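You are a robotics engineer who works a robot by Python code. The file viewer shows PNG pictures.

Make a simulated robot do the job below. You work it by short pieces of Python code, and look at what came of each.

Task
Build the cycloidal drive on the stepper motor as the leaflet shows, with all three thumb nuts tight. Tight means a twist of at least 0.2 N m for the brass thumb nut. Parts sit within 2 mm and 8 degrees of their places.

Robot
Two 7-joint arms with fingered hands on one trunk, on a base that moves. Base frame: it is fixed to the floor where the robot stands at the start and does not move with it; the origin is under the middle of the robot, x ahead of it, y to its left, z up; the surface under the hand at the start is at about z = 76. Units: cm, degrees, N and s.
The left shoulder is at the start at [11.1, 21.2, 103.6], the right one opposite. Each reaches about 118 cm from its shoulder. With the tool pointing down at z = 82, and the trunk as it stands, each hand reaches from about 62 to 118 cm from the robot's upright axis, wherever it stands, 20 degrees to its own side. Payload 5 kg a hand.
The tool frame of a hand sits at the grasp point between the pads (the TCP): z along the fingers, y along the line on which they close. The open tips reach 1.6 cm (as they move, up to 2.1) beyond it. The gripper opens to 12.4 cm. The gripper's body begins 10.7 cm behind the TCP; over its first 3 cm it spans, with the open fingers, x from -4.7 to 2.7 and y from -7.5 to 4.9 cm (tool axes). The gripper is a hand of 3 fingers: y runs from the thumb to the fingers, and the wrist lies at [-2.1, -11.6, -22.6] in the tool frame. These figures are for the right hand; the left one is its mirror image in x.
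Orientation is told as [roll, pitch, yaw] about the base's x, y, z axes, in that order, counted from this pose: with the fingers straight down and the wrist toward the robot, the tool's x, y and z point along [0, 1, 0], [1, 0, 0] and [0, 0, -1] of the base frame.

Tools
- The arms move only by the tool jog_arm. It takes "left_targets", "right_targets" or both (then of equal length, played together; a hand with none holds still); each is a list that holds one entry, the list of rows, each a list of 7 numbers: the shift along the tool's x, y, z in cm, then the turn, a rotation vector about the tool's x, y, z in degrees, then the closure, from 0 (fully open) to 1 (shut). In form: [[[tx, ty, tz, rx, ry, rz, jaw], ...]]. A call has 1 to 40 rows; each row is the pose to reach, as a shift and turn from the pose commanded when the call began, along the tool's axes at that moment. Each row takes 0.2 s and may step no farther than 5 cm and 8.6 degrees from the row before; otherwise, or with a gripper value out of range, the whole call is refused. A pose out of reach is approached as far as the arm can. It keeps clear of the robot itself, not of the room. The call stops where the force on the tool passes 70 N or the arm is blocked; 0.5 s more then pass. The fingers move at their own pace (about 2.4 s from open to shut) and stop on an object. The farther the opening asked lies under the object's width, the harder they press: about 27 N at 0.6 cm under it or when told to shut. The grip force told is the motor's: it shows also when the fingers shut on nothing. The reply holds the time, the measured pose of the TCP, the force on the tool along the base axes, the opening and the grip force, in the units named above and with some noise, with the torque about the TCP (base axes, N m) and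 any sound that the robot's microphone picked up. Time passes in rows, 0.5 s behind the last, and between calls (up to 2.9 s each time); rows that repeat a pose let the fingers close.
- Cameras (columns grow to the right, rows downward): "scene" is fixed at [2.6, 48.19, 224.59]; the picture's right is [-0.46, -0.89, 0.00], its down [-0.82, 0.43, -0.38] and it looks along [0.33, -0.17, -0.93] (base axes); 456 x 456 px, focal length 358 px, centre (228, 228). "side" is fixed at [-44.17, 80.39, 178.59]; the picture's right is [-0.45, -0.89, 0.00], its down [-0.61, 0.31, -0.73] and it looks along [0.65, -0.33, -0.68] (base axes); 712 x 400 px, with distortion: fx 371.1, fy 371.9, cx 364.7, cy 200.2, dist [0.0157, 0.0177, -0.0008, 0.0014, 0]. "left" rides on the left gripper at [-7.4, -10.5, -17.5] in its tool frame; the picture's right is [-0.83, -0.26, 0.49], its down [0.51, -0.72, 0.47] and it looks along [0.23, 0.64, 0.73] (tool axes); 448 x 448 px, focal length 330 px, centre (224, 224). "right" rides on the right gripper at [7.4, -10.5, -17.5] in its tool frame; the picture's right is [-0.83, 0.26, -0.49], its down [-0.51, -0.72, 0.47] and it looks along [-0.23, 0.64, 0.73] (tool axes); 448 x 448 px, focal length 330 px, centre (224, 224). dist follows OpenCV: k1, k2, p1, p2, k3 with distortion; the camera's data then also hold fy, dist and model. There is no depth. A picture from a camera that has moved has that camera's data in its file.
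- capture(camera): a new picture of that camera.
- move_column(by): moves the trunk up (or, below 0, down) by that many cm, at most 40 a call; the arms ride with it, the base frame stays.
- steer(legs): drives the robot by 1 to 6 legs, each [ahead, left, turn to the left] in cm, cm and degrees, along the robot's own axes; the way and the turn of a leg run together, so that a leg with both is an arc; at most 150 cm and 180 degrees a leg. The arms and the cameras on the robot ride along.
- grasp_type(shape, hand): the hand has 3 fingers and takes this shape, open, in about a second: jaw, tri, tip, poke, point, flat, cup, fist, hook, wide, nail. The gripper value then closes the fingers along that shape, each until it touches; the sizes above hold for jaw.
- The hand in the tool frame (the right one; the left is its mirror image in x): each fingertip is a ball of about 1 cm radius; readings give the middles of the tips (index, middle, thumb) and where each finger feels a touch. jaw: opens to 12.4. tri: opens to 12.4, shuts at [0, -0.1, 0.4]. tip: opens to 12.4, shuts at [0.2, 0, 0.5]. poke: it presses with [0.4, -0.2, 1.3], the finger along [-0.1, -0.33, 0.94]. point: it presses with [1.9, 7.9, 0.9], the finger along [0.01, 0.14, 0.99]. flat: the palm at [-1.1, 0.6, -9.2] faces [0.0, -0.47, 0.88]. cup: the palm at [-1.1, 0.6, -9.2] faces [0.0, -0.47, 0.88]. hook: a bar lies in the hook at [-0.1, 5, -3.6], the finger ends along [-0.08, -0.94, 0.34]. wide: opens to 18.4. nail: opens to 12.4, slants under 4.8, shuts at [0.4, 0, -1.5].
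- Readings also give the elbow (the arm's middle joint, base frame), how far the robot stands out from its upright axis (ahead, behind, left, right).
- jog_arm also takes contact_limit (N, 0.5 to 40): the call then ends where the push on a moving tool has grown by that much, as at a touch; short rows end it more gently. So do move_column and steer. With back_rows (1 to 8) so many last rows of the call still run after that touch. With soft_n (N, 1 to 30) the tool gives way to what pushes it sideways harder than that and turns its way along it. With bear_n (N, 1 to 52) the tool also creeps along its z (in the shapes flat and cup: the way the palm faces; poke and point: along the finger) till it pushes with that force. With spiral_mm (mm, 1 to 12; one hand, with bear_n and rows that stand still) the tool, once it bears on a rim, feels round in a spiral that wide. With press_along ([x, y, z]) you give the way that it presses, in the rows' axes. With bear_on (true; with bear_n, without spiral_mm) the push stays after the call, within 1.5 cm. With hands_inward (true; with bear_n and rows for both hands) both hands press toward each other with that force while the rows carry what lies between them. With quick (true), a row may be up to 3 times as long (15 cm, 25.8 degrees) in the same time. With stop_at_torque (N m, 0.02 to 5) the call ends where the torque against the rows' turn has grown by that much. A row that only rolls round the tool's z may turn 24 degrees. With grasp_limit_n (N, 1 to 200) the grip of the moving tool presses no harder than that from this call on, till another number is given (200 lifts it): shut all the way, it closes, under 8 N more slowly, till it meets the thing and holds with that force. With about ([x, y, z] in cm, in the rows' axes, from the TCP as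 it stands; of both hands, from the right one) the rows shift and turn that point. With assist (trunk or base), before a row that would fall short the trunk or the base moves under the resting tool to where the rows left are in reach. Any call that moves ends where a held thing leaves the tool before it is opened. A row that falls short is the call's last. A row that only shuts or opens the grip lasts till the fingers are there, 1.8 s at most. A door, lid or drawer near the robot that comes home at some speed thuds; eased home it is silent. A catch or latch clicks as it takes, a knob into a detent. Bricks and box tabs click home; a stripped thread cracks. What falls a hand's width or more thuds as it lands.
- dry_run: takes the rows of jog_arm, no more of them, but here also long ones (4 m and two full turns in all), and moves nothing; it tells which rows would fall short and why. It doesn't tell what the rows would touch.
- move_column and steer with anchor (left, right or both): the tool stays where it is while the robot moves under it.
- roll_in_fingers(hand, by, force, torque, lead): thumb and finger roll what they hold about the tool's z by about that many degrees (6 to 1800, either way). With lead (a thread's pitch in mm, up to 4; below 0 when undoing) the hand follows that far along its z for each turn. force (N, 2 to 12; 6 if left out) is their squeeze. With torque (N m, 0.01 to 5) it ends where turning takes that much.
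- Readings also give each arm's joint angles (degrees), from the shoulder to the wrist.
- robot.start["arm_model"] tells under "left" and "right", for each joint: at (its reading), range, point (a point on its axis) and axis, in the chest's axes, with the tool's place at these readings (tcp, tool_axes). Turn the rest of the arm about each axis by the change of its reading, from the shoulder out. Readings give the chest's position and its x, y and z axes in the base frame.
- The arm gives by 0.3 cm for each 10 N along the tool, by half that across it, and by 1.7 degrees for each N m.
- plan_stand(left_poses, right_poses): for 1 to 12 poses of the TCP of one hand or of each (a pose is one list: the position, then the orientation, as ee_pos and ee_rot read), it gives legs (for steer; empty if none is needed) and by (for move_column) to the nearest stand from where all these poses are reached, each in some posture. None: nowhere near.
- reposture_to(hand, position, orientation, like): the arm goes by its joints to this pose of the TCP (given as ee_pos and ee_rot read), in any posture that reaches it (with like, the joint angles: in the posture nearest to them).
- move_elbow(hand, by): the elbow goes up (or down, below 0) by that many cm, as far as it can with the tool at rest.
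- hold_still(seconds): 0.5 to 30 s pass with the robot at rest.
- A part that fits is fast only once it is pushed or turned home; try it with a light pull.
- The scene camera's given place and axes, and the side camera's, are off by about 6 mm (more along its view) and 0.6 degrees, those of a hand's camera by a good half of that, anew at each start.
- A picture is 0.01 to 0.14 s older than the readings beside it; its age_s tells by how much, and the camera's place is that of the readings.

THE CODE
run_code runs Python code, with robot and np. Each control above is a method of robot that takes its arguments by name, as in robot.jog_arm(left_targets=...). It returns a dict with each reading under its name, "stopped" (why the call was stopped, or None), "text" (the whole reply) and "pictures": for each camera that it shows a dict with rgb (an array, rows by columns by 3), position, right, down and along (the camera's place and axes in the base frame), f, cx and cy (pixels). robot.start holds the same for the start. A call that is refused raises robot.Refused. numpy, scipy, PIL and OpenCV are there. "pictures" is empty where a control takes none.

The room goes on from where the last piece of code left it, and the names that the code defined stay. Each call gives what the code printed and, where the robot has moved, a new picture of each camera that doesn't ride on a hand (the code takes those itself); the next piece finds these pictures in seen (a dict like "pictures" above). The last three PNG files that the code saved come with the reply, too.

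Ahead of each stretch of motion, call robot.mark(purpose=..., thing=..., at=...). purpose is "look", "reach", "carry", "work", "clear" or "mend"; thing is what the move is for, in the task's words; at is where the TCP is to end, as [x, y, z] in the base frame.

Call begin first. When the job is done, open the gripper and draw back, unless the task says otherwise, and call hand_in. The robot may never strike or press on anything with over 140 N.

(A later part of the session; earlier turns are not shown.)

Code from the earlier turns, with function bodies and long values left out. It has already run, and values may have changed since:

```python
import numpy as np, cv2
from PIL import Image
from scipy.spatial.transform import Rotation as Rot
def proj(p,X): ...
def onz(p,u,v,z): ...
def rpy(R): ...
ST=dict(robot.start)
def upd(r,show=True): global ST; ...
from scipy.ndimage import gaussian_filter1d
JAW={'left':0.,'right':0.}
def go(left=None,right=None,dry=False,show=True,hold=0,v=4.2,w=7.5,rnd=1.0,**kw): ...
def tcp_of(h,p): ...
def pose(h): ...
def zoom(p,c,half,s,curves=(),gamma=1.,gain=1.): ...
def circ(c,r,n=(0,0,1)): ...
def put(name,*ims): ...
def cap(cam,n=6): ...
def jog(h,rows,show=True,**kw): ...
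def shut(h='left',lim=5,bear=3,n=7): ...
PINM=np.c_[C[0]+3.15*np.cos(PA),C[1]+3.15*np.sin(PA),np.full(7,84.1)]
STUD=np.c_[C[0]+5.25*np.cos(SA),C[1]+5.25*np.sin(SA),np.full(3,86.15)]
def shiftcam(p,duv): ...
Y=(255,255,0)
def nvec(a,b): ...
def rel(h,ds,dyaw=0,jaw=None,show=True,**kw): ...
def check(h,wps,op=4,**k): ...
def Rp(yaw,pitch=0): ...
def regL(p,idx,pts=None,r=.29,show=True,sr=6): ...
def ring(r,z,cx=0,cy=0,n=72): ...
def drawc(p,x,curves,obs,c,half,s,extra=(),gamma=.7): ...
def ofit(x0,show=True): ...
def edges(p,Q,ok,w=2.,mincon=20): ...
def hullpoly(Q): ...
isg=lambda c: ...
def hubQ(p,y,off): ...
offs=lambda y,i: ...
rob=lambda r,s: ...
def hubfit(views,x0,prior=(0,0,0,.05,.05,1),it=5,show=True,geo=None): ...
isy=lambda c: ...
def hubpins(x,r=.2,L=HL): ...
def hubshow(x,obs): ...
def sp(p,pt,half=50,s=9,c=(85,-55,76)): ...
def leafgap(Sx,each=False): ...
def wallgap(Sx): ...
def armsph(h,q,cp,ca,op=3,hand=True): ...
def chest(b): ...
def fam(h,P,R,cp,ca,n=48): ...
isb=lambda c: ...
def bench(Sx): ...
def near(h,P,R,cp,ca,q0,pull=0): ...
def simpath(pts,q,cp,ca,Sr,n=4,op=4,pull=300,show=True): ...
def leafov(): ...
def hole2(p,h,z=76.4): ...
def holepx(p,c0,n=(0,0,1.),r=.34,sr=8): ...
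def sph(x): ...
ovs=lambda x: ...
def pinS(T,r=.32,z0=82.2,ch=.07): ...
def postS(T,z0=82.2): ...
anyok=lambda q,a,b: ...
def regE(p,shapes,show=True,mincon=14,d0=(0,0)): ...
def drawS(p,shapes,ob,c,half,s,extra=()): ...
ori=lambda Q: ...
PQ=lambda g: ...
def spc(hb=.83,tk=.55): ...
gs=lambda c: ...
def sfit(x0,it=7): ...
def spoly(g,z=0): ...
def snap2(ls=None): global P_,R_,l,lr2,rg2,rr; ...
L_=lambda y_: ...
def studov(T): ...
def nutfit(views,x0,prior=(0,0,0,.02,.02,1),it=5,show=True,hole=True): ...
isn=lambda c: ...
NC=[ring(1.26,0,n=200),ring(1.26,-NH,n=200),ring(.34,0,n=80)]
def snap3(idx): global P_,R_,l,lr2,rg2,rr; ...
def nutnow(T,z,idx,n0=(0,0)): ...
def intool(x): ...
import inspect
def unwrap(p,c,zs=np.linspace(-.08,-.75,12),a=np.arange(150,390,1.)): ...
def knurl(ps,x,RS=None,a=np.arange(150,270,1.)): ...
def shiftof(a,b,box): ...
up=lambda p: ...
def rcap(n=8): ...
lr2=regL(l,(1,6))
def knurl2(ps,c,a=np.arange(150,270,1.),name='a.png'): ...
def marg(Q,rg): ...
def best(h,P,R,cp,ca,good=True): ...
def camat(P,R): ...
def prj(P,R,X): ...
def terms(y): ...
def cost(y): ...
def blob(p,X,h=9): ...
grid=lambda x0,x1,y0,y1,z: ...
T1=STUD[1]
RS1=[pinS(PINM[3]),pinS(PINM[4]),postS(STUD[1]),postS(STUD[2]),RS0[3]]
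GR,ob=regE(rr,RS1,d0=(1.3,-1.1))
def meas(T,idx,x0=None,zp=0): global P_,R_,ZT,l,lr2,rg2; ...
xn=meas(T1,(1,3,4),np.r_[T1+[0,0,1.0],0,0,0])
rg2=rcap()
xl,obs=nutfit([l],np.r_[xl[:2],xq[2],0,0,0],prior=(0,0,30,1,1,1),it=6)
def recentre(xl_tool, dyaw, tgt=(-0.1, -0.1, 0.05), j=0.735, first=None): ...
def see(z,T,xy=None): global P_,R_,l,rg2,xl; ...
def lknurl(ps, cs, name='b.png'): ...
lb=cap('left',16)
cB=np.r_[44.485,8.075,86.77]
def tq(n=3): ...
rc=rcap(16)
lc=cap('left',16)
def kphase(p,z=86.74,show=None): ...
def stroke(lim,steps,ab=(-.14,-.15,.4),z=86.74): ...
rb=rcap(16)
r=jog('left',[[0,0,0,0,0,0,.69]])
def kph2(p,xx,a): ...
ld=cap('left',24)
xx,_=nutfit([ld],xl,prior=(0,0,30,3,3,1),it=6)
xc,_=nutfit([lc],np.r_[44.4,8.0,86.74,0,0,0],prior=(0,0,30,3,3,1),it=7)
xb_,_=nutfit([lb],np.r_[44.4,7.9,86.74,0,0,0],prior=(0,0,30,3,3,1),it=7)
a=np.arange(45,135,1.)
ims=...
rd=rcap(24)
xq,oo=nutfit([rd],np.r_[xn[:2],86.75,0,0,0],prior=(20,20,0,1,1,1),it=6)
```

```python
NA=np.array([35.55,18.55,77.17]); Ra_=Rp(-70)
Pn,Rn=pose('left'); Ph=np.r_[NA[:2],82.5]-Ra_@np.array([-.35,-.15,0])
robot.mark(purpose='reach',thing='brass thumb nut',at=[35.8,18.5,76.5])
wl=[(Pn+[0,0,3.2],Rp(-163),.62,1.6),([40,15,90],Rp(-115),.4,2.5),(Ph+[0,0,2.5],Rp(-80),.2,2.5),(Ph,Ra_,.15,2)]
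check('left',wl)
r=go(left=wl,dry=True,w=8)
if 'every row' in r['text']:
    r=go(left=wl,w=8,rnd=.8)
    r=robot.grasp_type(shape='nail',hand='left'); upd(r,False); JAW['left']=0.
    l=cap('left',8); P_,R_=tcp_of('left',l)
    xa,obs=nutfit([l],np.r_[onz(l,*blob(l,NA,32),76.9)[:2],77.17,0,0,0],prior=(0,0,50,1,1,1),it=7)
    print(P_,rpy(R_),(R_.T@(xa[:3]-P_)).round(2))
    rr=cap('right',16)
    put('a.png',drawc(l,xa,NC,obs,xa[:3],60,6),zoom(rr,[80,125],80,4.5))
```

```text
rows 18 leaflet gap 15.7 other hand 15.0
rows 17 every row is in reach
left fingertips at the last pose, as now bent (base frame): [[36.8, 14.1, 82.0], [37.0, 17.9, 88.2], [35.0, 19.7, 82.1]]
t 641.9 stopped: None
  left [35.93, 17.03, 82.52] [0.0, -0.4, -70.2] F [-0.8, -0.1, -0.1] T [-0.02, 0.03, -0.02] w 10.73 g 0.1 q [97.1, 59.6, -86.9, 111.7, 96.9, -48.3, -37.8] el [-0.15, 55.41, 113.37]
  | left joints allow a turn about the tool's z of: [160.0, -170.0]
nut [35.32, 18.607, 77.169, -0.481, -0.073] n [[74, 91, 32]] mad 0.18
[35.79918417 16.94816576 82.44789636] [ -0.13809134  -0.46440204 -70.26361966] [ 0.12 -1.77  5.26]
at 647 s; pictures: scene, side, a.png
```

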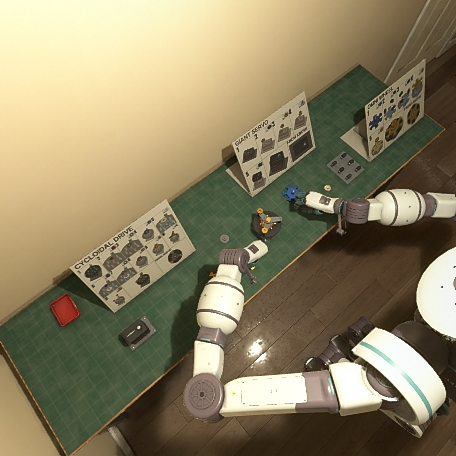

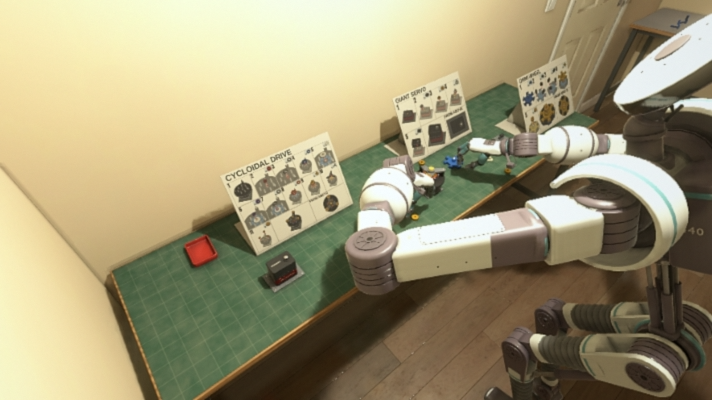

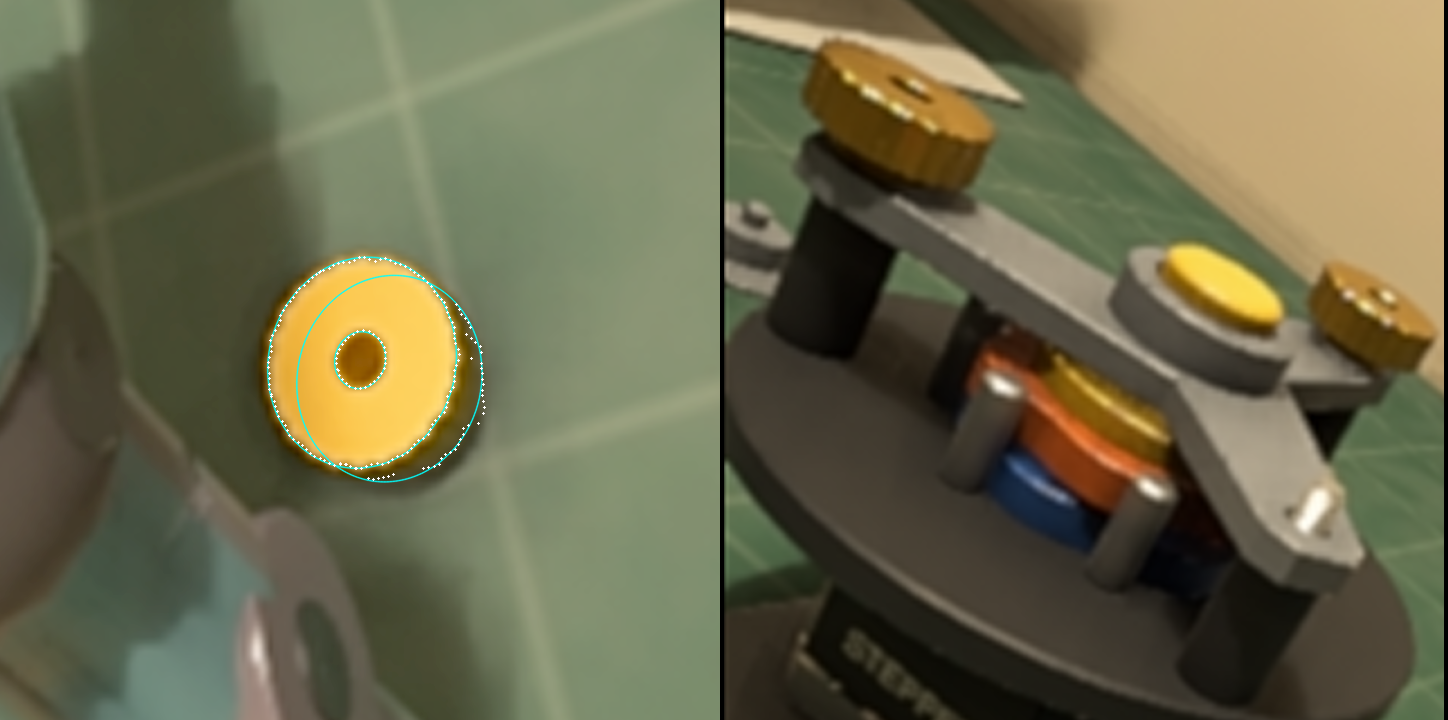

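```python
Pt=np.r_[xa[:2],76.45]-Ra_@np.array([-.32,-.14,0])
r=go(left=[(Pt+[0,0,2.6],Ra_,.62,.6),(Pt,Ra_,.72,.7)],rnd=.6,contact_limit=4)
l=cap('left',8); P_,R_=tcp_of('left',l)
xa2,obs=nutfit([l],xa,prior=(0,0,50,1,1,1),it=7)
print(P_,rpy(R_),(R_.T@(xa2[:3]-P_)).round(2),ST['left_fingertips'])
put('a.png',drawc(l,xa2,NC,obs,xa2[:3],55,7))
```

```text
t 652.0 stopped: None
  left [35.86, 18.52, 76.45] [0.2, 0.0, -70.3] F [0.1, -0.4, 0.4] T [0.0, 0.01, 0.01] w 3.61 g 0.0 q [93.6, 59.1, -88.8, 108.0, 96.3, -44.7, -42.8] el [-0.59, 55.05, 111.13]
  | left joints allow a turn about the tool's z of: [160.0, -180.0]
nut [35.434, 18.637, 77.166, -0.19, -0.034] n [[66, 93, 11]] mad 0.2
[35.83900794 18.55601039 76.44215951] [ 2.23711430e-01  3.74924756e-02 -7.02828320e+01] [-0.35 -0.21 -0.73] [[-0.42, 2.55, -1.45], [1.33, -0.35, -5.74], [-0.29, -2.95, -1.59]]
at 652 s; pictures: scene, side, a.png
```

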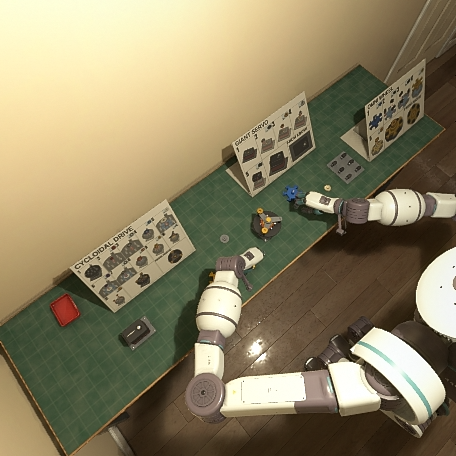

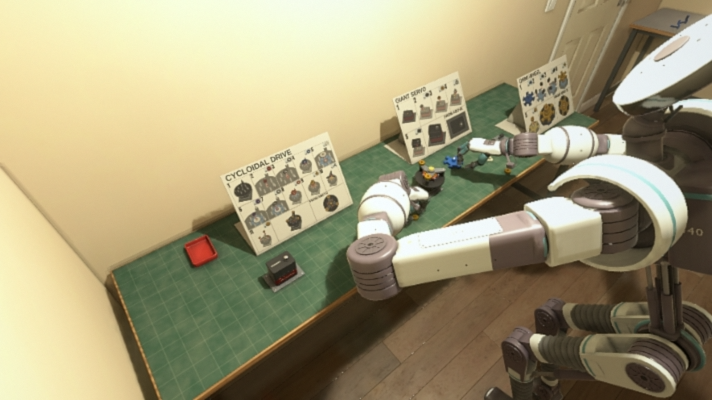

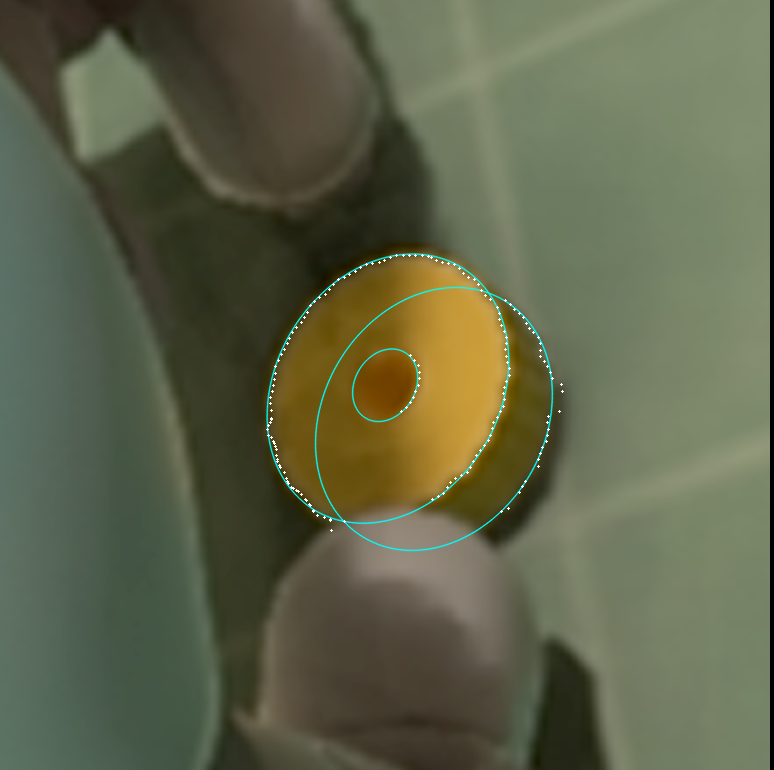

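```python
r=shut('left',5,0,3)
robot.mark(purpose='carry',thing='brass thumb nut',at=[46.6,-0.5,86.7])
r=rel('left',[[0,0,z] for z in(.4,1.1,1.9,2.8,3.6)])
l=cap('left',8); P_,R_=tcp_of('left',l)
xh=np.r_[P_+R_@np.array([-.33,-.27,-.72]),0,0,0]
xh,obs=nutfit([l],xh,prior=(0,0,10,.02,.02,1),it=6)
print(P_,rpy(R_),(R_.T@(xh[:3]-P_)).round(2),R_.T@nvec(xh[3],xh[4]))
put('a.png',drawc(l,xh,NC,obs,xh[:3],55,7))
NT=np.array([-.33,-.27,-.66]); Rs=Rp(-3); T2=STUD[2]
Pt=np.r_[T2[:2],86.15+0.75+1.2]-Rs@NT
wl=[([36.5,13,87],Rp(-50),1,2.6),([41,3,89.3],Rp(-20),1,2.8),(Pt+[-.5,.3,1],Rs,1,2.2),(Pt,Rs,1,1.2)]
check('left',wl); r=go(left=wl,dry=True)
```

```text
t 654.0 stopped: None
  left [35.86, 18.52, 76.47] [0.2, 0.0, -70.3] F [0.6, -0.2, 1.4] T [0.01, -0.02, 0.01] w 1.47 g 5.2 q [93.6, 59.1, -88.8, 108.0, 96.3, -44.7, -42.8] el [-0.59, 55.05, 111.13]
  | left_mean force: [-0.08, -0.09, 0.68]
  | left_touch: [[-0.42, 0.88, -0.65], -, [-0.35, -1.58, -0.56]]
  | right_mean force: [0.02, -0.03, -0.03]
  | left joints allow a turn about the tool's z of: [160.0, -180.0]
t 655.4 stopped: None
  left [35.9, 18.59, 80.19] [0.3, 0.1, -70.3] F [0.0, 0.4, -0.4] T [0.01, 0.02, 0.01] w 1.4 g 3.1 q [96.0, 60.3, -88.0, 110.1, 97.3, -46.9, -41.1] el [-0.92, 55.72, 113.24]
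  | left_touch: [[-0.42, 0.93, -0.59], -, [-0.33, -1.58, -0.61]]
  | left joints allow a turn about the tool's z of: [160.0, -170.0]
nut [35.382, 18.951, 80.871, 0.673, -2.681] n [[79, 45, 11]] mad 0.17
[35.85308187 18.73778159 80.15993238] [ 2.97139478e-01  4.73951608e-02 -7.03294704e+01] [-0.37 -0.36 -0.71] [ 4.98821266e-04  4.71138451e-02 -9.98889402e-01]
rows 14 leaflet gap 16.8 other hand 6.8
rows 14 every row is in reach
left fingertips at the last pose, as now bent (base frame): [[48.4, -1.2, 88.8], [46.5, 0.7, 94.0], [44.6, -0.8, 89.0]]
at 655 s; pictures: scene, side, a.png
```

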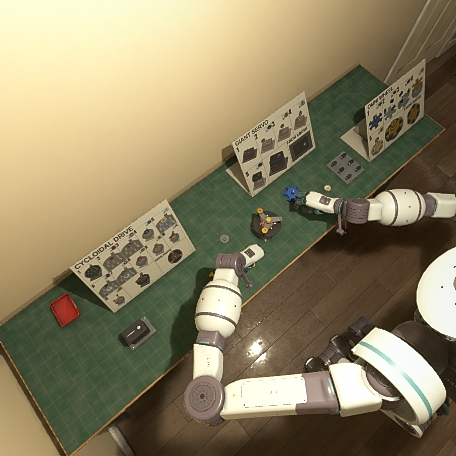

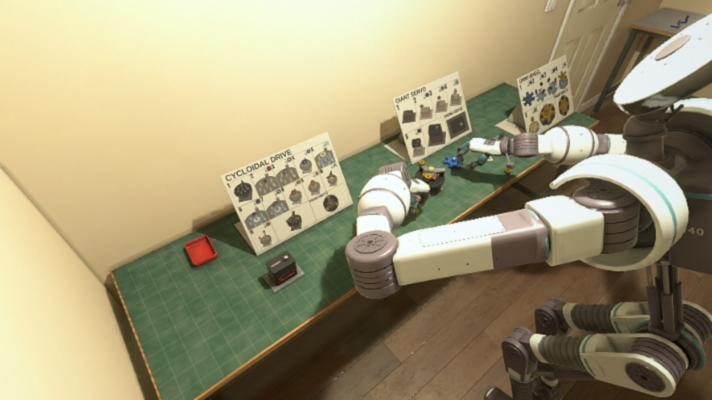

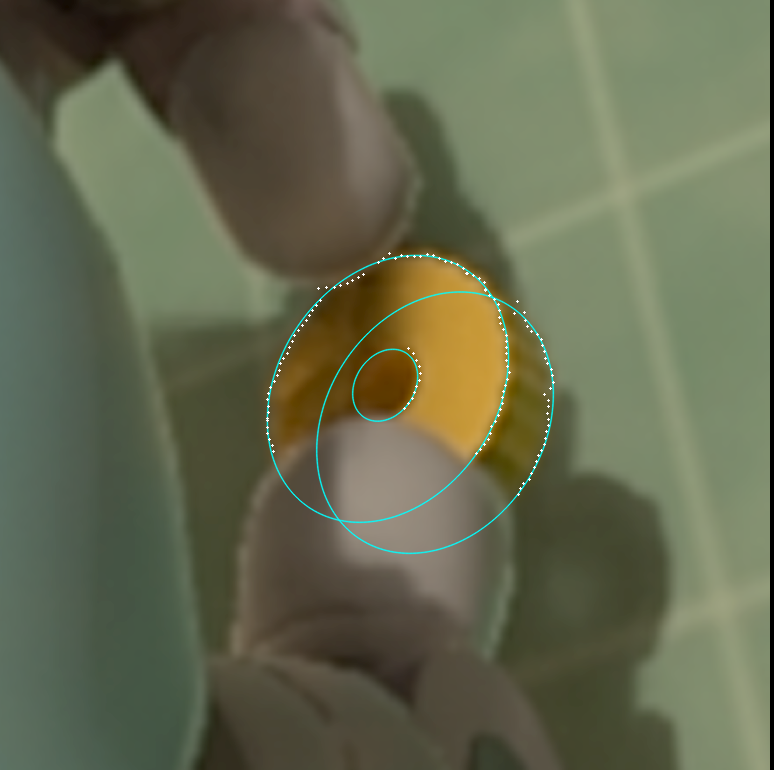

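```python
rr=cap('right',16)
for d0 in[(0,0),(2,-1),(-2,-1),(0,-3),(0,2)]: g,ob=regE(rr,RS1,d0=d0)
print('raw shift since GR',shiftof(GR,rr,(20,130,140,250)))
NT=np.array([-.34,-.32,-.64]); Pt=np.r_[T2[:2],86.15+0.75+1.2]-Rs@NT
wl=[([36.5,13,87],Rp(-50),1,2.6),([41,3,89.3],Rp(-20),1,2.8),(Pt+[-.5,.3,1],Rs,1,2.2),(Pt,Rs,1,1.2)]
r=go(left=wl,rnd=1.2)
l=cap('left',8); r2=cap('right',8)
print('raw shift',shiftof(rr,r2,(20,150,120,250)))
put('a.png',zoom(l,T2,130,2.9,[circ(t,.3) for t in list(PINM)+list(STUD)]),zoom(r2,[110,125],80,4.7,[circ(t,.3) for t in list(PINM)+list(STUD)]))
```

```text
shift [ 0.22 -0.89 -0.05] n [46, 38, 72, 63, 28] mad 0.32
shift [ 1.28 -3.65 -0.05] n [62, 58, 100, 92, 31] mad 0.32
shift [ 0.2  -0.89 -0.05] n [47, 39, 72, 64, 27] mad 0.32
shift [ 1.28 -3.65 -0.05] n [63, 58, 100, 92, 31] mad 0.32
shift [-1.04  2.22 -0.18] n [29, 20, 77, 34, 29] mad 0.24
raw shift since GR [1.06 1.09]
t 658.7 stopped: None
  left [46.71, -0.61, 87.41] [-0.3, 0.2, -3.0] F [-0.3, 1.0, -0.6] T [-0.03, -0.01, -0.01] w 1.33 g 2.7 q [99.6, 33.5, -84.8, 114.7, 39.6, -77.6, 70.1] el [16.8, 42.55, 109.5]
  | left_touch: [[-0.4, 0.9, -0.55], -, [-0.37, -1.51, -0.49]]
  | left joints allow a turn about the tool's z of: [230.0, -110.0]
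raw shift [ 0.19 -0.16]
at 659 s; pictures: scene, side, a.png
```

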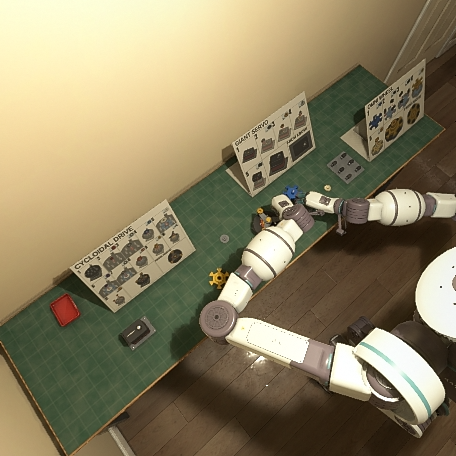

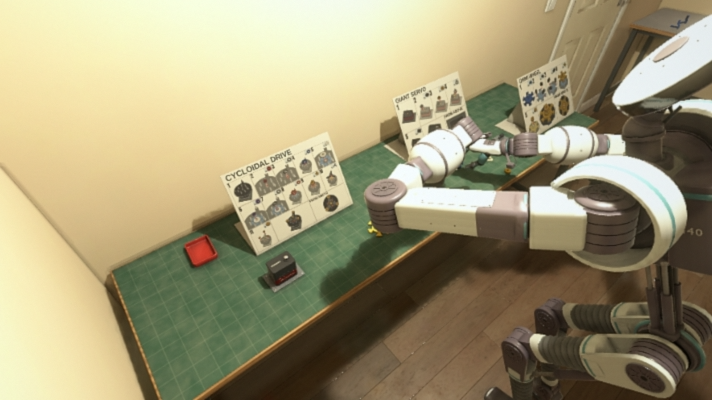

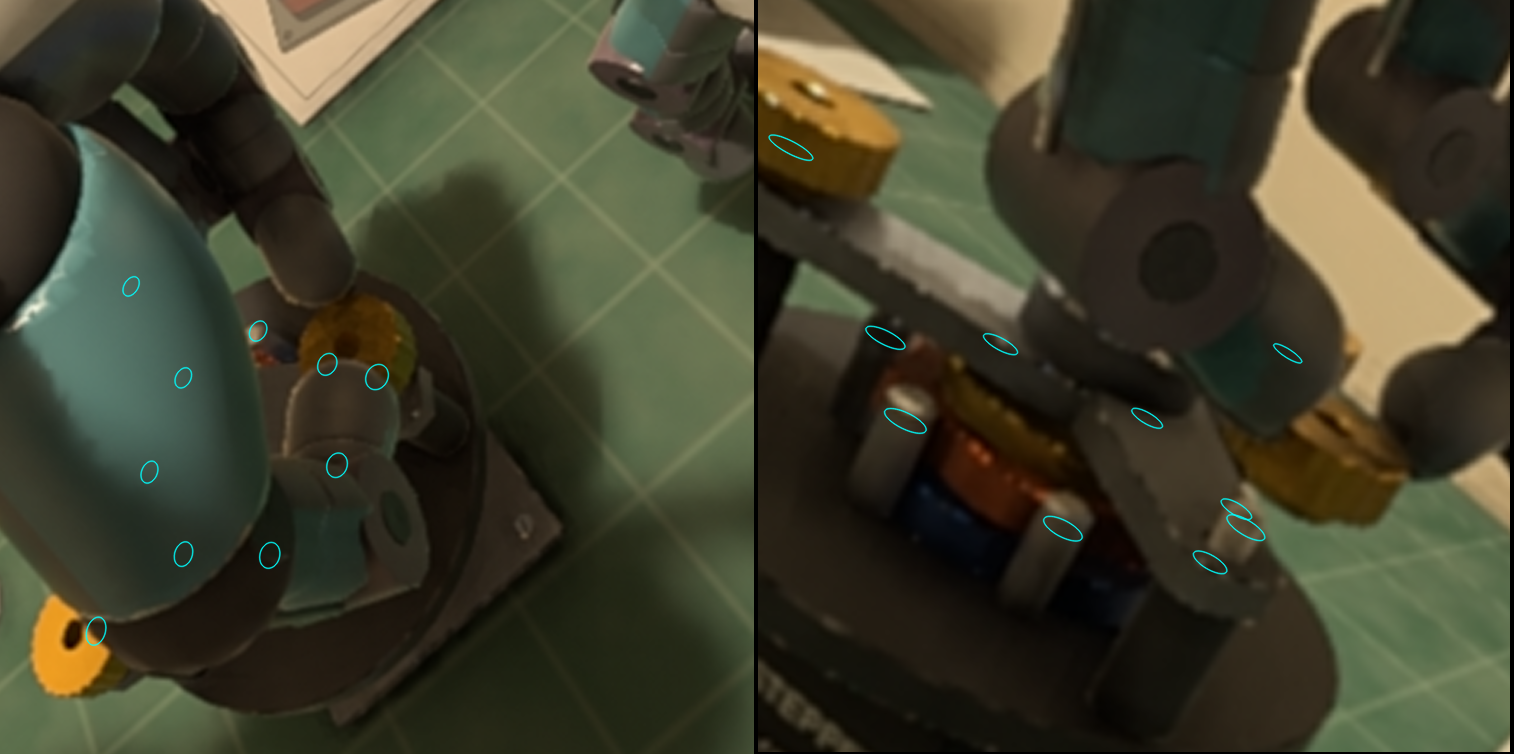

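```python
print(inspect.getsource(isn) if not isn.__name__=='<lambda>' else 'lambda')
GR,ob=regE(rr,RS1,d0=(1.3,-3.6))
def bright(p,g=1.9):
    q=dict(p); q['rgb']=np.clip(p['rgb']*float(g),0,255).astype(np.uint8); return q
l=bright(cap('left',24)); P_,R_=tcp_of('left',l); ZT=P_[2]; rg2=bright(rcap(24),2.2)
la_=regL(l,(6,)); lb_,ob=regE(l,[postS(STUD[2]),pinS(PINM[6]),np.vstack([ring(1.25,86.72,44.48,8.075),ring(1.28,85.9,44.48,8.075)])],mincon=10)
ov=lambda T:studov(T)+[(circ([T[0],T[1],82.2],.68),Y),(circ(PINM[6],.3),Y),(circ([44.48,8.075,86.72],.34),Y)]
put('a.png',zoom(la_,T2+[0,0,0],62,6,ov(T2),gamma=.8),zoom(rg2,T2+[0,0,.6],34,11,ov(T2),gamma=.8))
put('b.png',zoom(la_,[44.48,8.075,86.72],30,8,ov(T2),gamma=.8))
```

```text
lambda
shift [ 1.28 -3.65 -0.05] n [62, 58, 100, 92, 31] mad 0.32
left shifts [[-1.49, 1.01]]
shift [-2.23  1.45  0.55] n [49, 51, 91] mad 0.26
at 659 s; pictures: a.png, b.png
```

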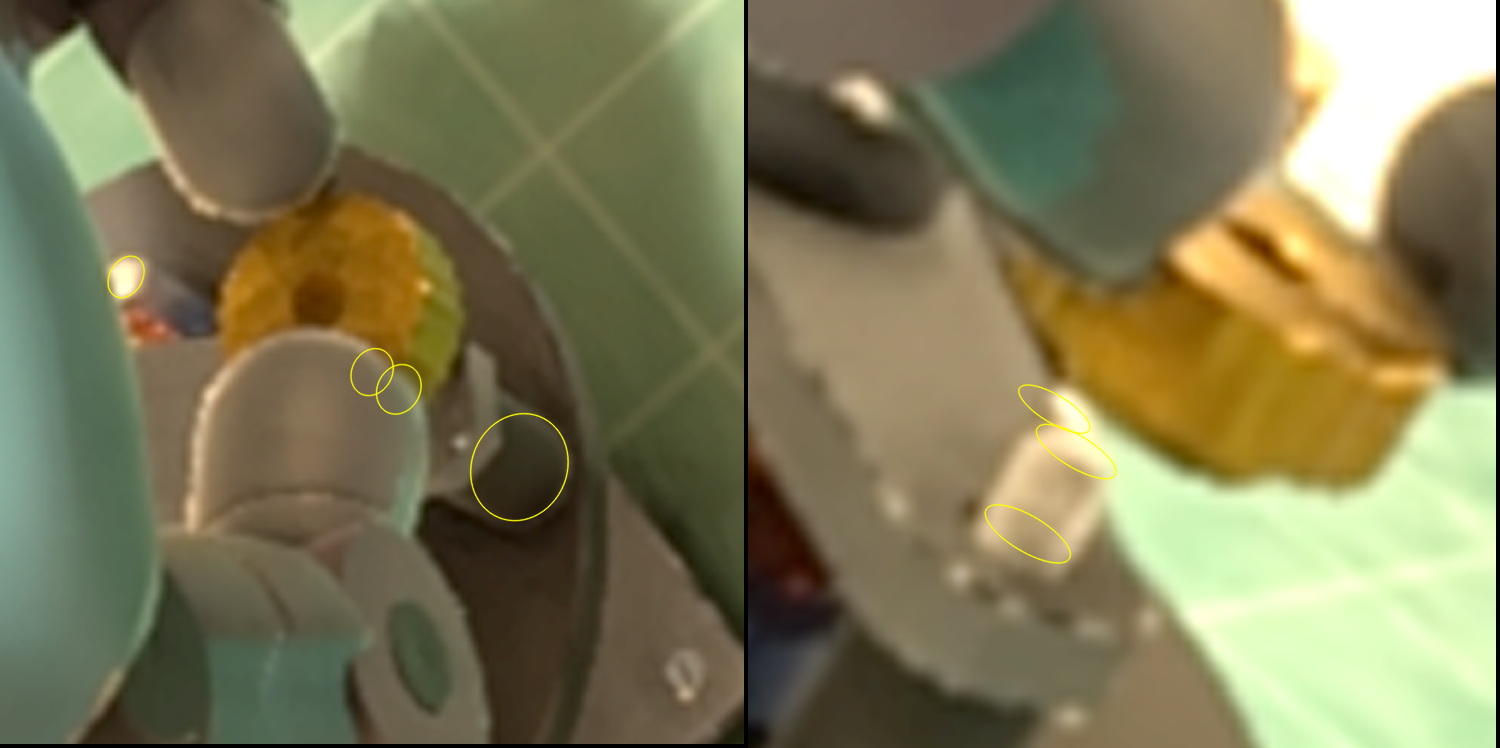

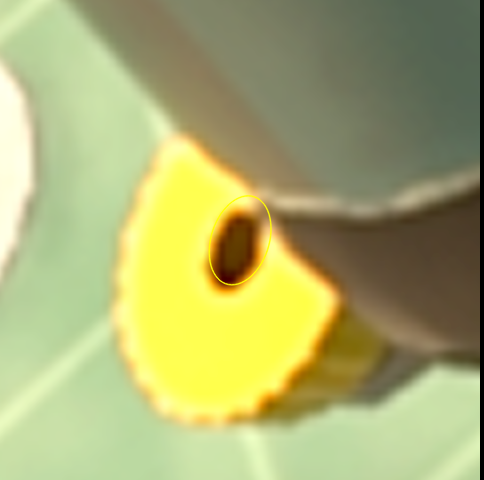

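```python
def meas2(T,x0=None,zp=0):
    global l,lr2,rg2,P_,R_,ZT
    l=bright(cap('left',16),1.7); P_,R_=tcp_of('left',l); ZT=P_[2]; rg2=bright(rcap(16),1.6)
    a_=regL(l,(6,)); da=proj(a_,T)-proj(l,T)
    b_,_=regE(l,[postS(STUD[2]),pinS(PINM[6]),np.vstack([ring(1.25,86.72,44.48,8.075),ring(1.28,85.9,44.48,8.075)])],mincon=10,d0=da); db=proj(b_,T)-proj(l,T)
    lr2=shiftcam(l,(da+db)/2)
    if x0 is None: x0=np.r_[P_+R_@NT,0,0,0]
    x,obs=nutfit([lr2,rg2],x0,prior=(0,0,zp,.05,.05,1),it=8)
    print('P',P_.round(2),'bottom off',(x[:3]-nvec(x[3],x[4])*1.2-T).round(3),'in tool',intool(x).round(2),(R_.T@(x[:3]-P_)).round(2))
    put('a.png',*[drawc(p,x,NC,obs,x[:3]-[0,0,1.2],h_,750/2/h_,studov(T)+[(circ([T[0],T[1],82.2],.68),Y)],gamma=.85) for p,h_ in((lr2,46),(rg2,34))]); return x
xn=meas2(T2)
```

```text
left shifts [[-1.59, 0.99]]
shift [-2.12  1.48  0.5 ] n [48, 48, 94] mad 0.26
nut [46.4, -1.192, 88.004, -3.81, 1.688] n [[78, 22, 10], [64, 21, 17]] mad 0.3
P [46.75 -0.7  87.42] bottom off [ 0.029 -0.428  0.657] in tool [-0.37 -0.34 -0.58] [-0.51 -0.32 -0.58]
at 659 s; pictures: a.png
```

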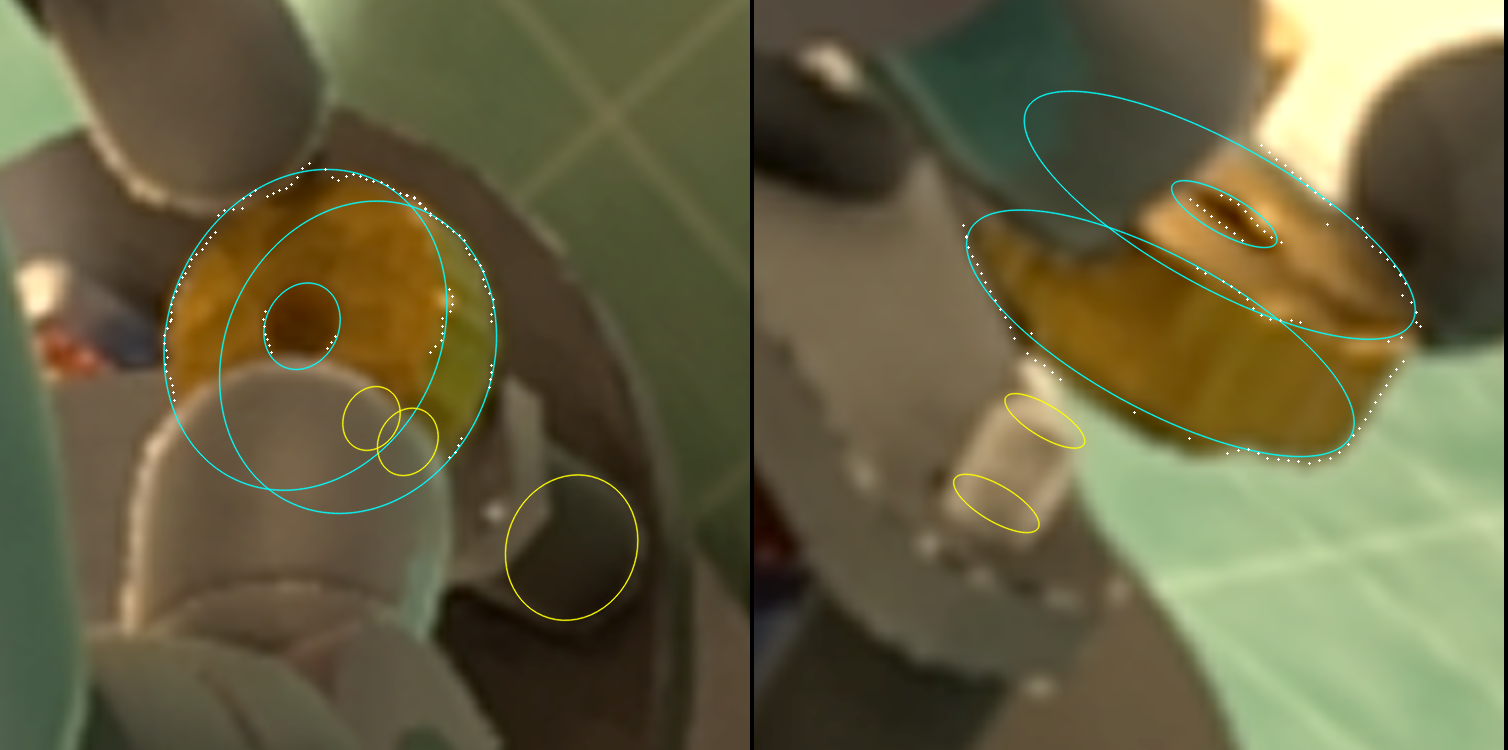

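```python
xs,obs=nutfit([lr2,rg2],np.r_[xn[:3],0,0,0],prior=(0,0,0,3,3,1),it=8)
off=xs[:3]-[0,0,1.2]-T2; print(off)
dd=np.r_[-off[:2]*.95,-(off[2]-.28)]
r=rel('left',[dd*[.5,.5,.3],dd*[.9,.9,.7],dd])
xn=meas2(T2,np.r_[T2+[0,0,1.48],0,0,0])
xs,obs=nutfit([lr2,rg2],np.r_[xn[:3],0,0,0],prior=(0,0,0,3,3,1),it=8); print(xs[:3]-[0,0,1.2]-T2)
put('b.png',*[drawc(p,xs,NC,obs,xs[:3]-[0,0,1.2],h_,750/2/h_,studov(T2)+[(circ([*T2[:2],82.2],.68),Y)],gamma=.85) for p,h_ in((lr2,46),(rg2,34))])
```

```text
nut [46.401, -1.232, 88.064, -0.063, -0.046] n [[75, 30, 10], [45, 24, 11]] mad 0.25
[-0.04876564 -0.43258716  0.71396202]
t 659.6 stopped: None
  left [46.93, -0.13, 86.94] [-0.3, 0.2, -3.0] F [-0.2, 0.9, -0.5] T [-0.01, 0.01, 0.01] w 1.33 g 2.9 q [99.3, 33.9, -84.8, 114.5, 39.4, -77.0, 69.7] el [16.22, 42.78, 109.62]
  | left_touch: [[-0.39, 0.92, -0.53], -, [-0.43, -1.54, -0.53]]
  | left joints allow a turn about the tool's z of: [230.0, -110.0]
left shifts [[-1.11, 3.01]]
shift [-1.1   3.57  0.69] n [60, 44, 67] mad 0.2
nut [46.519, -0.76, 87.596, 2.304, -0.894] n [[61, 32, 10], [56, 21, 19]] mad 0.25
P [46.72 -0.22 86.93] bottom off [0.021 0.058 0.247] in tool [-0.42 -0.34 -0.67] [-0.56 -0.17 -0.67]
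nut [46.502, -0.756, 87.596, 0.089, 0.038] n [[71, 30, 10], [59, 23, 19]] mad 0.29
[0.05192482 0.0438788  0.24640894]
at 660 s; pictures: scene, side, a.png, b.png
```

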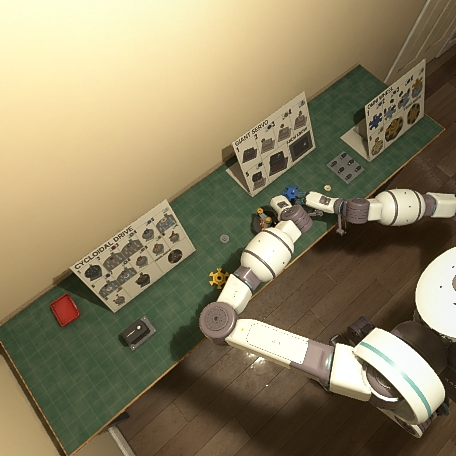

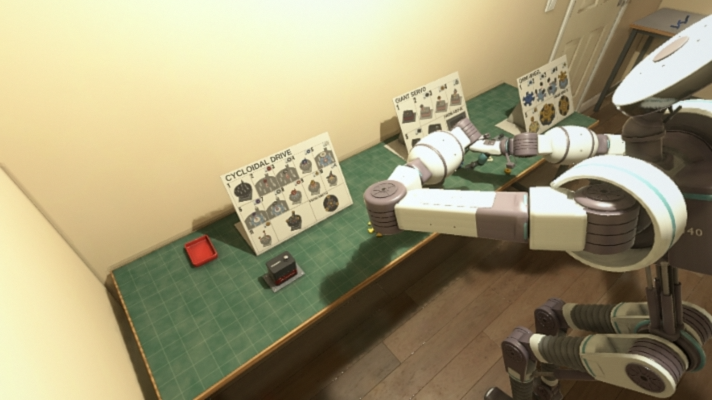

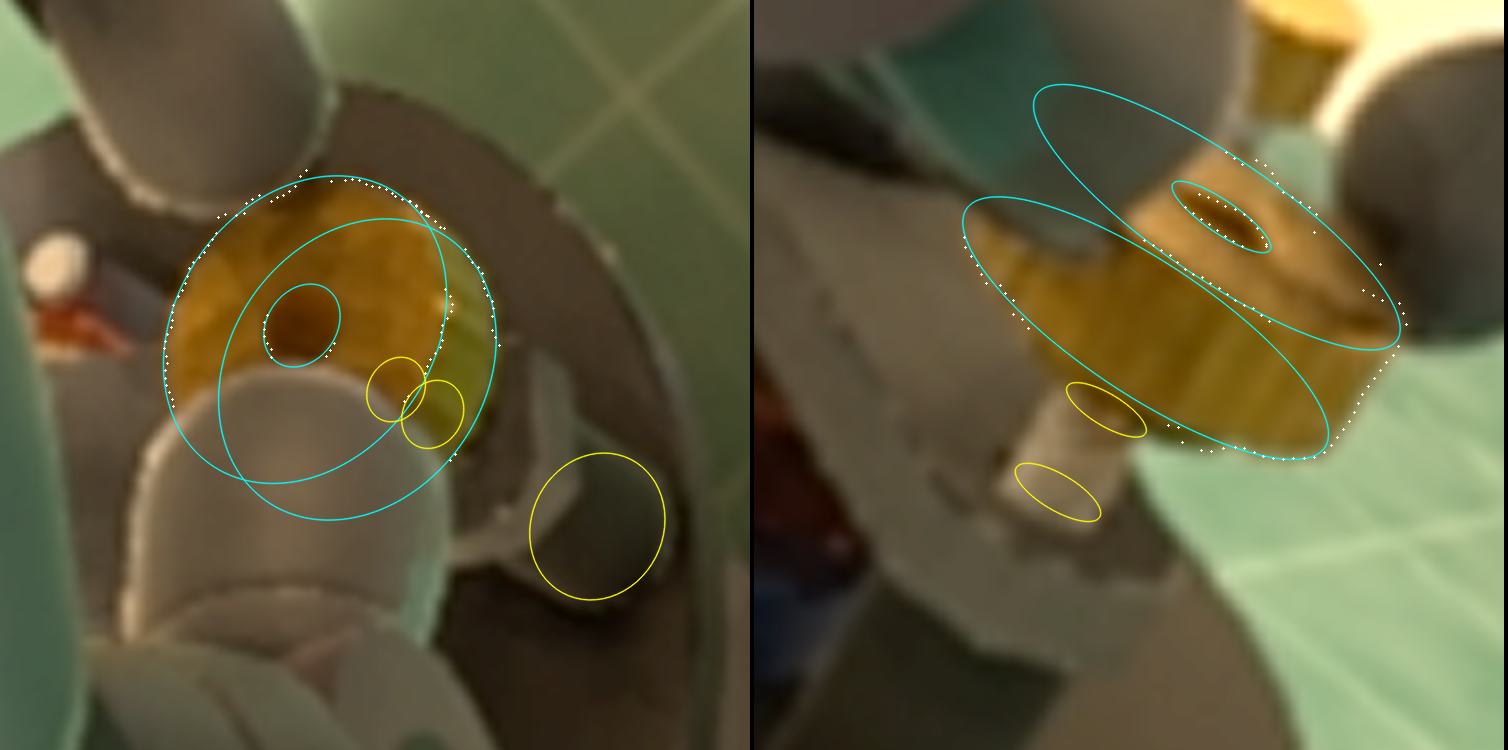

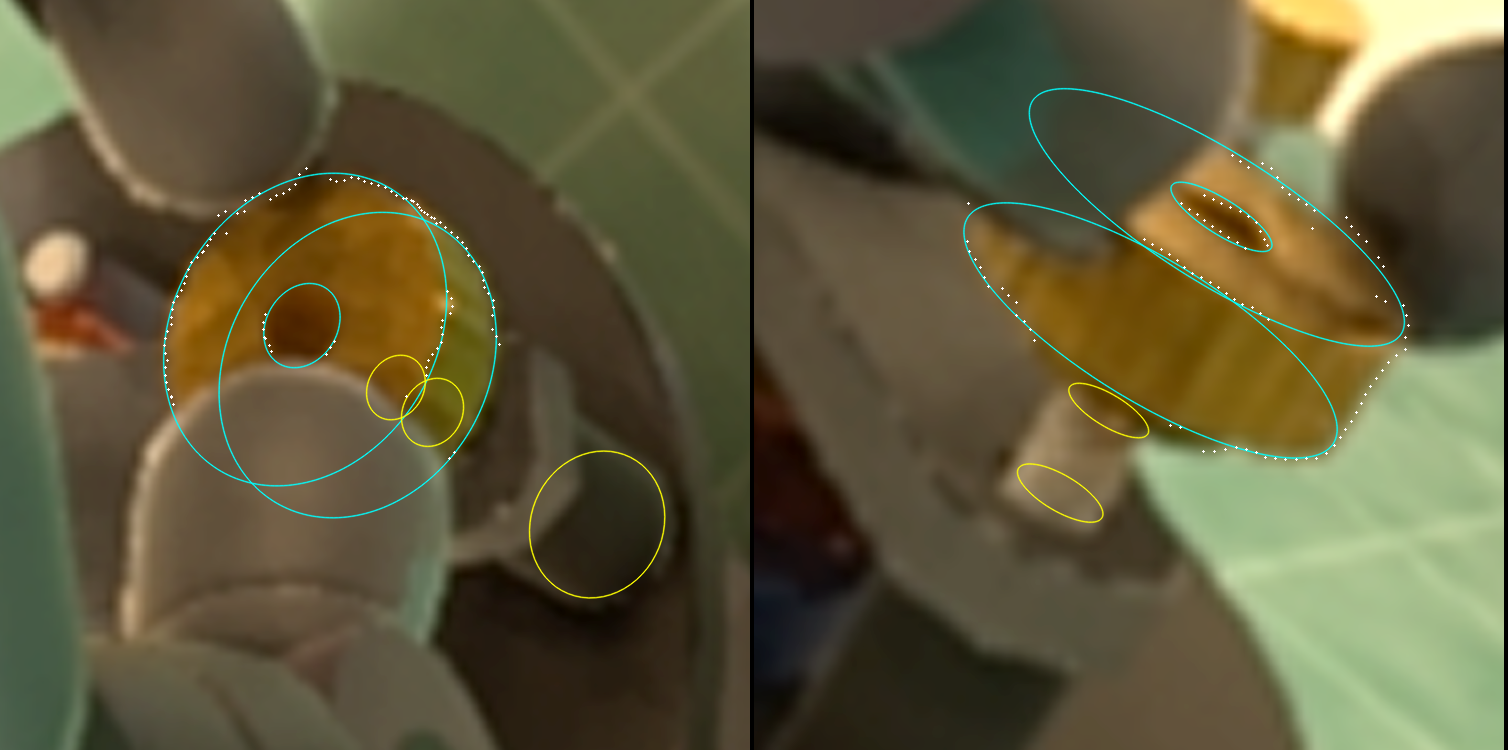

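```python
r=rel('left',[[-.03,-.04,-z] for z in(.12,.24,.34,.42,.5,.58)],contact_limit=2.2)
xn=meas2(T2,np.r_[T2+[0,0,1.0],0,0,0])
```

```text
t 660.9 stopped: stopped in row 4 (left hand): the force on the tool changed by as much as was asked; the commanded pose now lies on the row's line, as far along as the tool got
  left [46.74, -0.33, 86.85] [-0.3, 0.1, -3.0] F [-2.1, 1.5, 0.9] T [0.0, 0.03, -0.05] w 1.31 g 2.9 q [99.0, 33.8, -84.9, 114.5, 39.1, -76.9, 69.8] el [16.58, 42.35, 109.03]
  | left_touch: [[-0.35, 0.8, -0.56], -, [-0.37, -1.64, -0.51]]
  | left joints allow a turn about the tool's z of: [230.0, -110.0]
  | stopped in row 4 (left hand): the force on the tool changed by as much as was asked; the commanded pose now lies on the row's line, as far along as the tool got
left shifts [[-1.17, 0.2]]
shift [-1.52  0.8   0.59] n [53, 48, 90] mad 0.24
nut [46.439, -0.81, 87.175, 1.636, -0.54] n [[65, 33, 8], [53, 30, 22]] mad 0.26
P [46.77 -0.39 86.8 ] bottom off [-0.045  0.001 -0.174] in tool [-0.34 -0.3  -0.37] [-0.44 -0.31 -0.37]
at 661 s; pictures: scene, side, a.png
```

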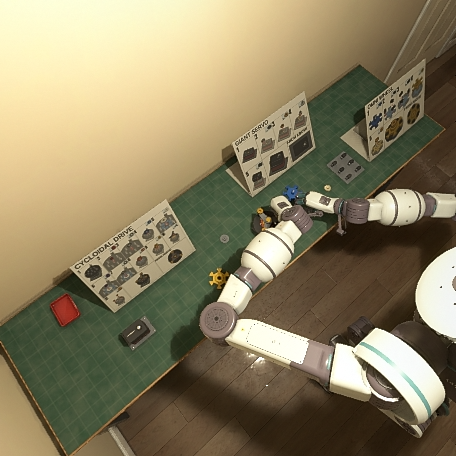

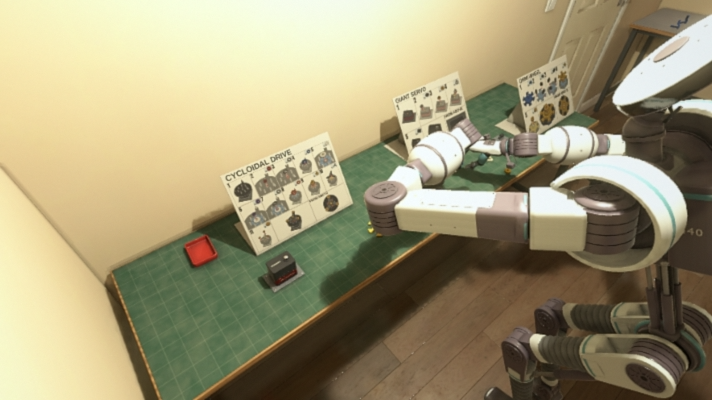

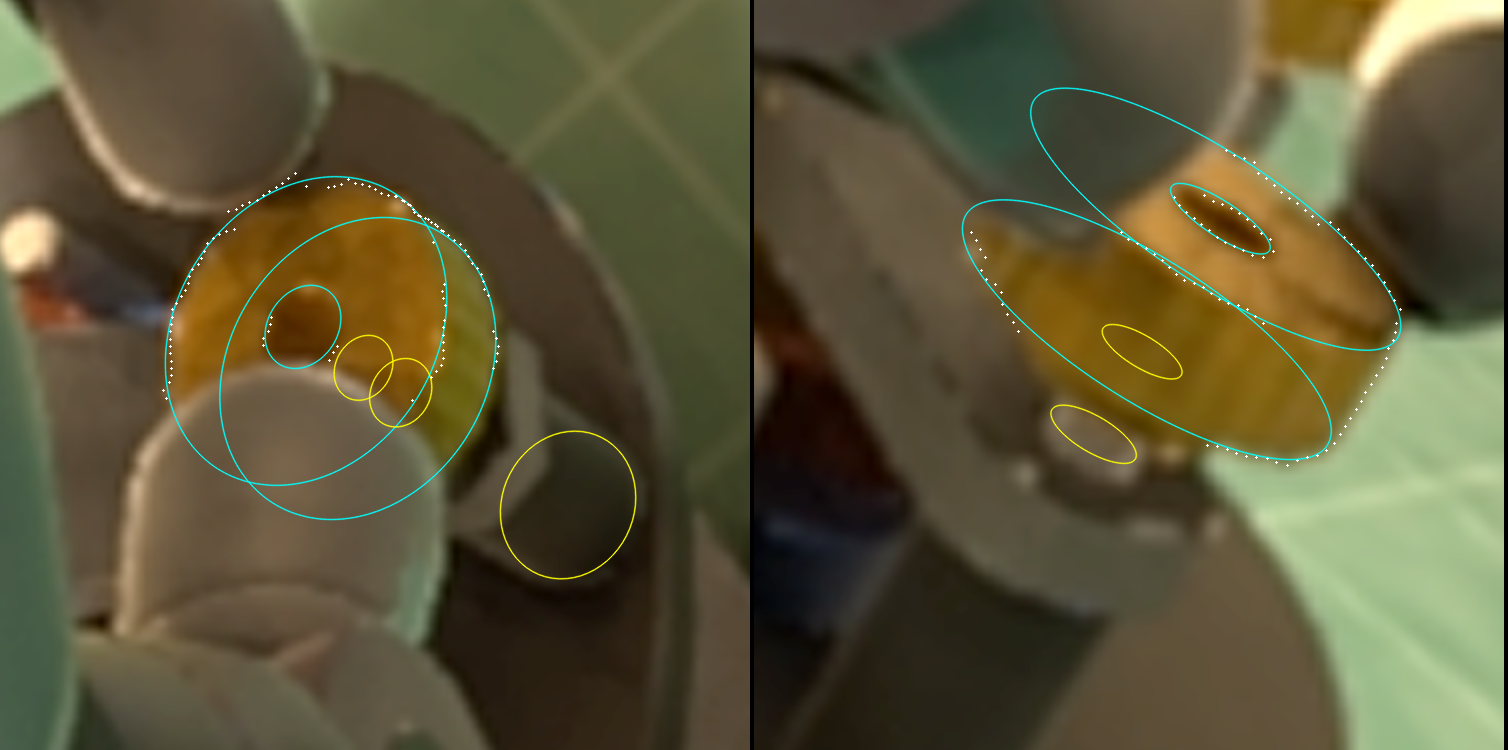

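```python
robot.mark(purpose='work',thing='brass thumb nut',at=[46.8,-0.5,86.8])
Pn,Rn=pose('left'); ax=Rn.T@[0,0,-1.]
r=jog('left',[[*(ax*.05),*(ax*a_),1] for a_ in(6,12,17)]+[[*(ax*.05),*(ax*17),.68]],about=[-.36,-.33,-.4],contact_limit=6)
if not r['stopped']:
    Pn,Rn=pose('left'); Rt=Rp(-20)
    dp=Rn.T@(Rn@np.array([-.35,-.33,0])-Rt@np.array([-.11,-.1,0])+[0,0,.44]); rv=Rot.from_matrix(Rn.T@Rt).as_rotvec(degrees=True)
    robot.mark(purpose='reach',thing='brass thumb nut',at=(Pn+Rn@dp).round(1).tolist())
    r=robot.grasp_type(shape='tip',hand='left'); upd(r,False); JAW['left']=0.
    r=jog('left',[[*(dp*s_),*(rv*s_),j_] for s_,j_ in((.5,.1),(1,.2),(1,.72))],grasp_limit_n=8)
    def see2(z,T,xy=None):
        global l,P_,R_,rg2,xl,xq
        l=bright(cap('left',12),1.6); P_,R_=tcp_of('left',l); rg2=bright(rcap(12),1.5)
        xq,oo=nutfit([rg2],np.r_[46.44,-.81,z,0,0,0],prior=(20,20,0,1,1,1),it=6)
        xl,obs=nutfit([l],np.r_[(P_+R_@np.array([-.1,-.1,0]))[:2] if xy is None else xy,xq[2],0,0,0],prior=(0,0,30,1,1,1),it=7)
        t=R_.T@(xl[:3]-P_); print(P_.round(2),rpy(R_).round(1),'in tool',t.round(2),ST['left_fingertips'])
        put('a.png',drawc(l,xl,NC,obs,xl[:3],60,6,gamma=.9),drawc(rg2,xq,NC,oo,xq[:3]-[0,0,1.],36,10,gamma=.9)); return t
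    t=see2(87.15,T2)
```

```text
t 663.1 stopped: None
  left [46.87, -0.39, 86.74] [-0.3, 0.3, -20.0] F [1.3, -0.8, 0.0] T [0.01, 0.02, 0.0] w 4.06 g 0.1 q [100.0, 36.4, -85.2, 112.8, 46.5, -64.9, 51.5] el [15.14, 44.19, 110.39]
  | left joints allow a turn about the tool's z of: [210.0, -120.0]
t 667.2 stopped: None
  left [46.71, -0.52, 87.14] [0.2, -0.2, -19.9] F [-0.2, -0.1, 0.4] T [-0.04, -0.01, -0.02] w 3.56 g 0.0 q [100.8, 36.5, -85.9, 113.7, 45.9, -65.1, 52.5] el [15.41, 44.38, 110.76]
  | left joints allow a turn about the tool's z of: [210.0, -120.0]
nut [46.429, -0.793, 87.183, 0.237, -0.081] n [[97, 42, 26]] mad 0.24
nut [46.327, -0.582, 87.185, 0.369, -0.034] n [[52, 98, 34]] mad 0.21
[46.58 -0.56 87.1 ] [  0.2  -0.2 -20.1] in tool [-0.11 -0.23 -0.08] [[-0.11, 2.59, 0.49], [1.3, -0.38, -5.69], [0.0, -2.97, 0.37]]
at 667 s; pictures: scene, side, a.png
```

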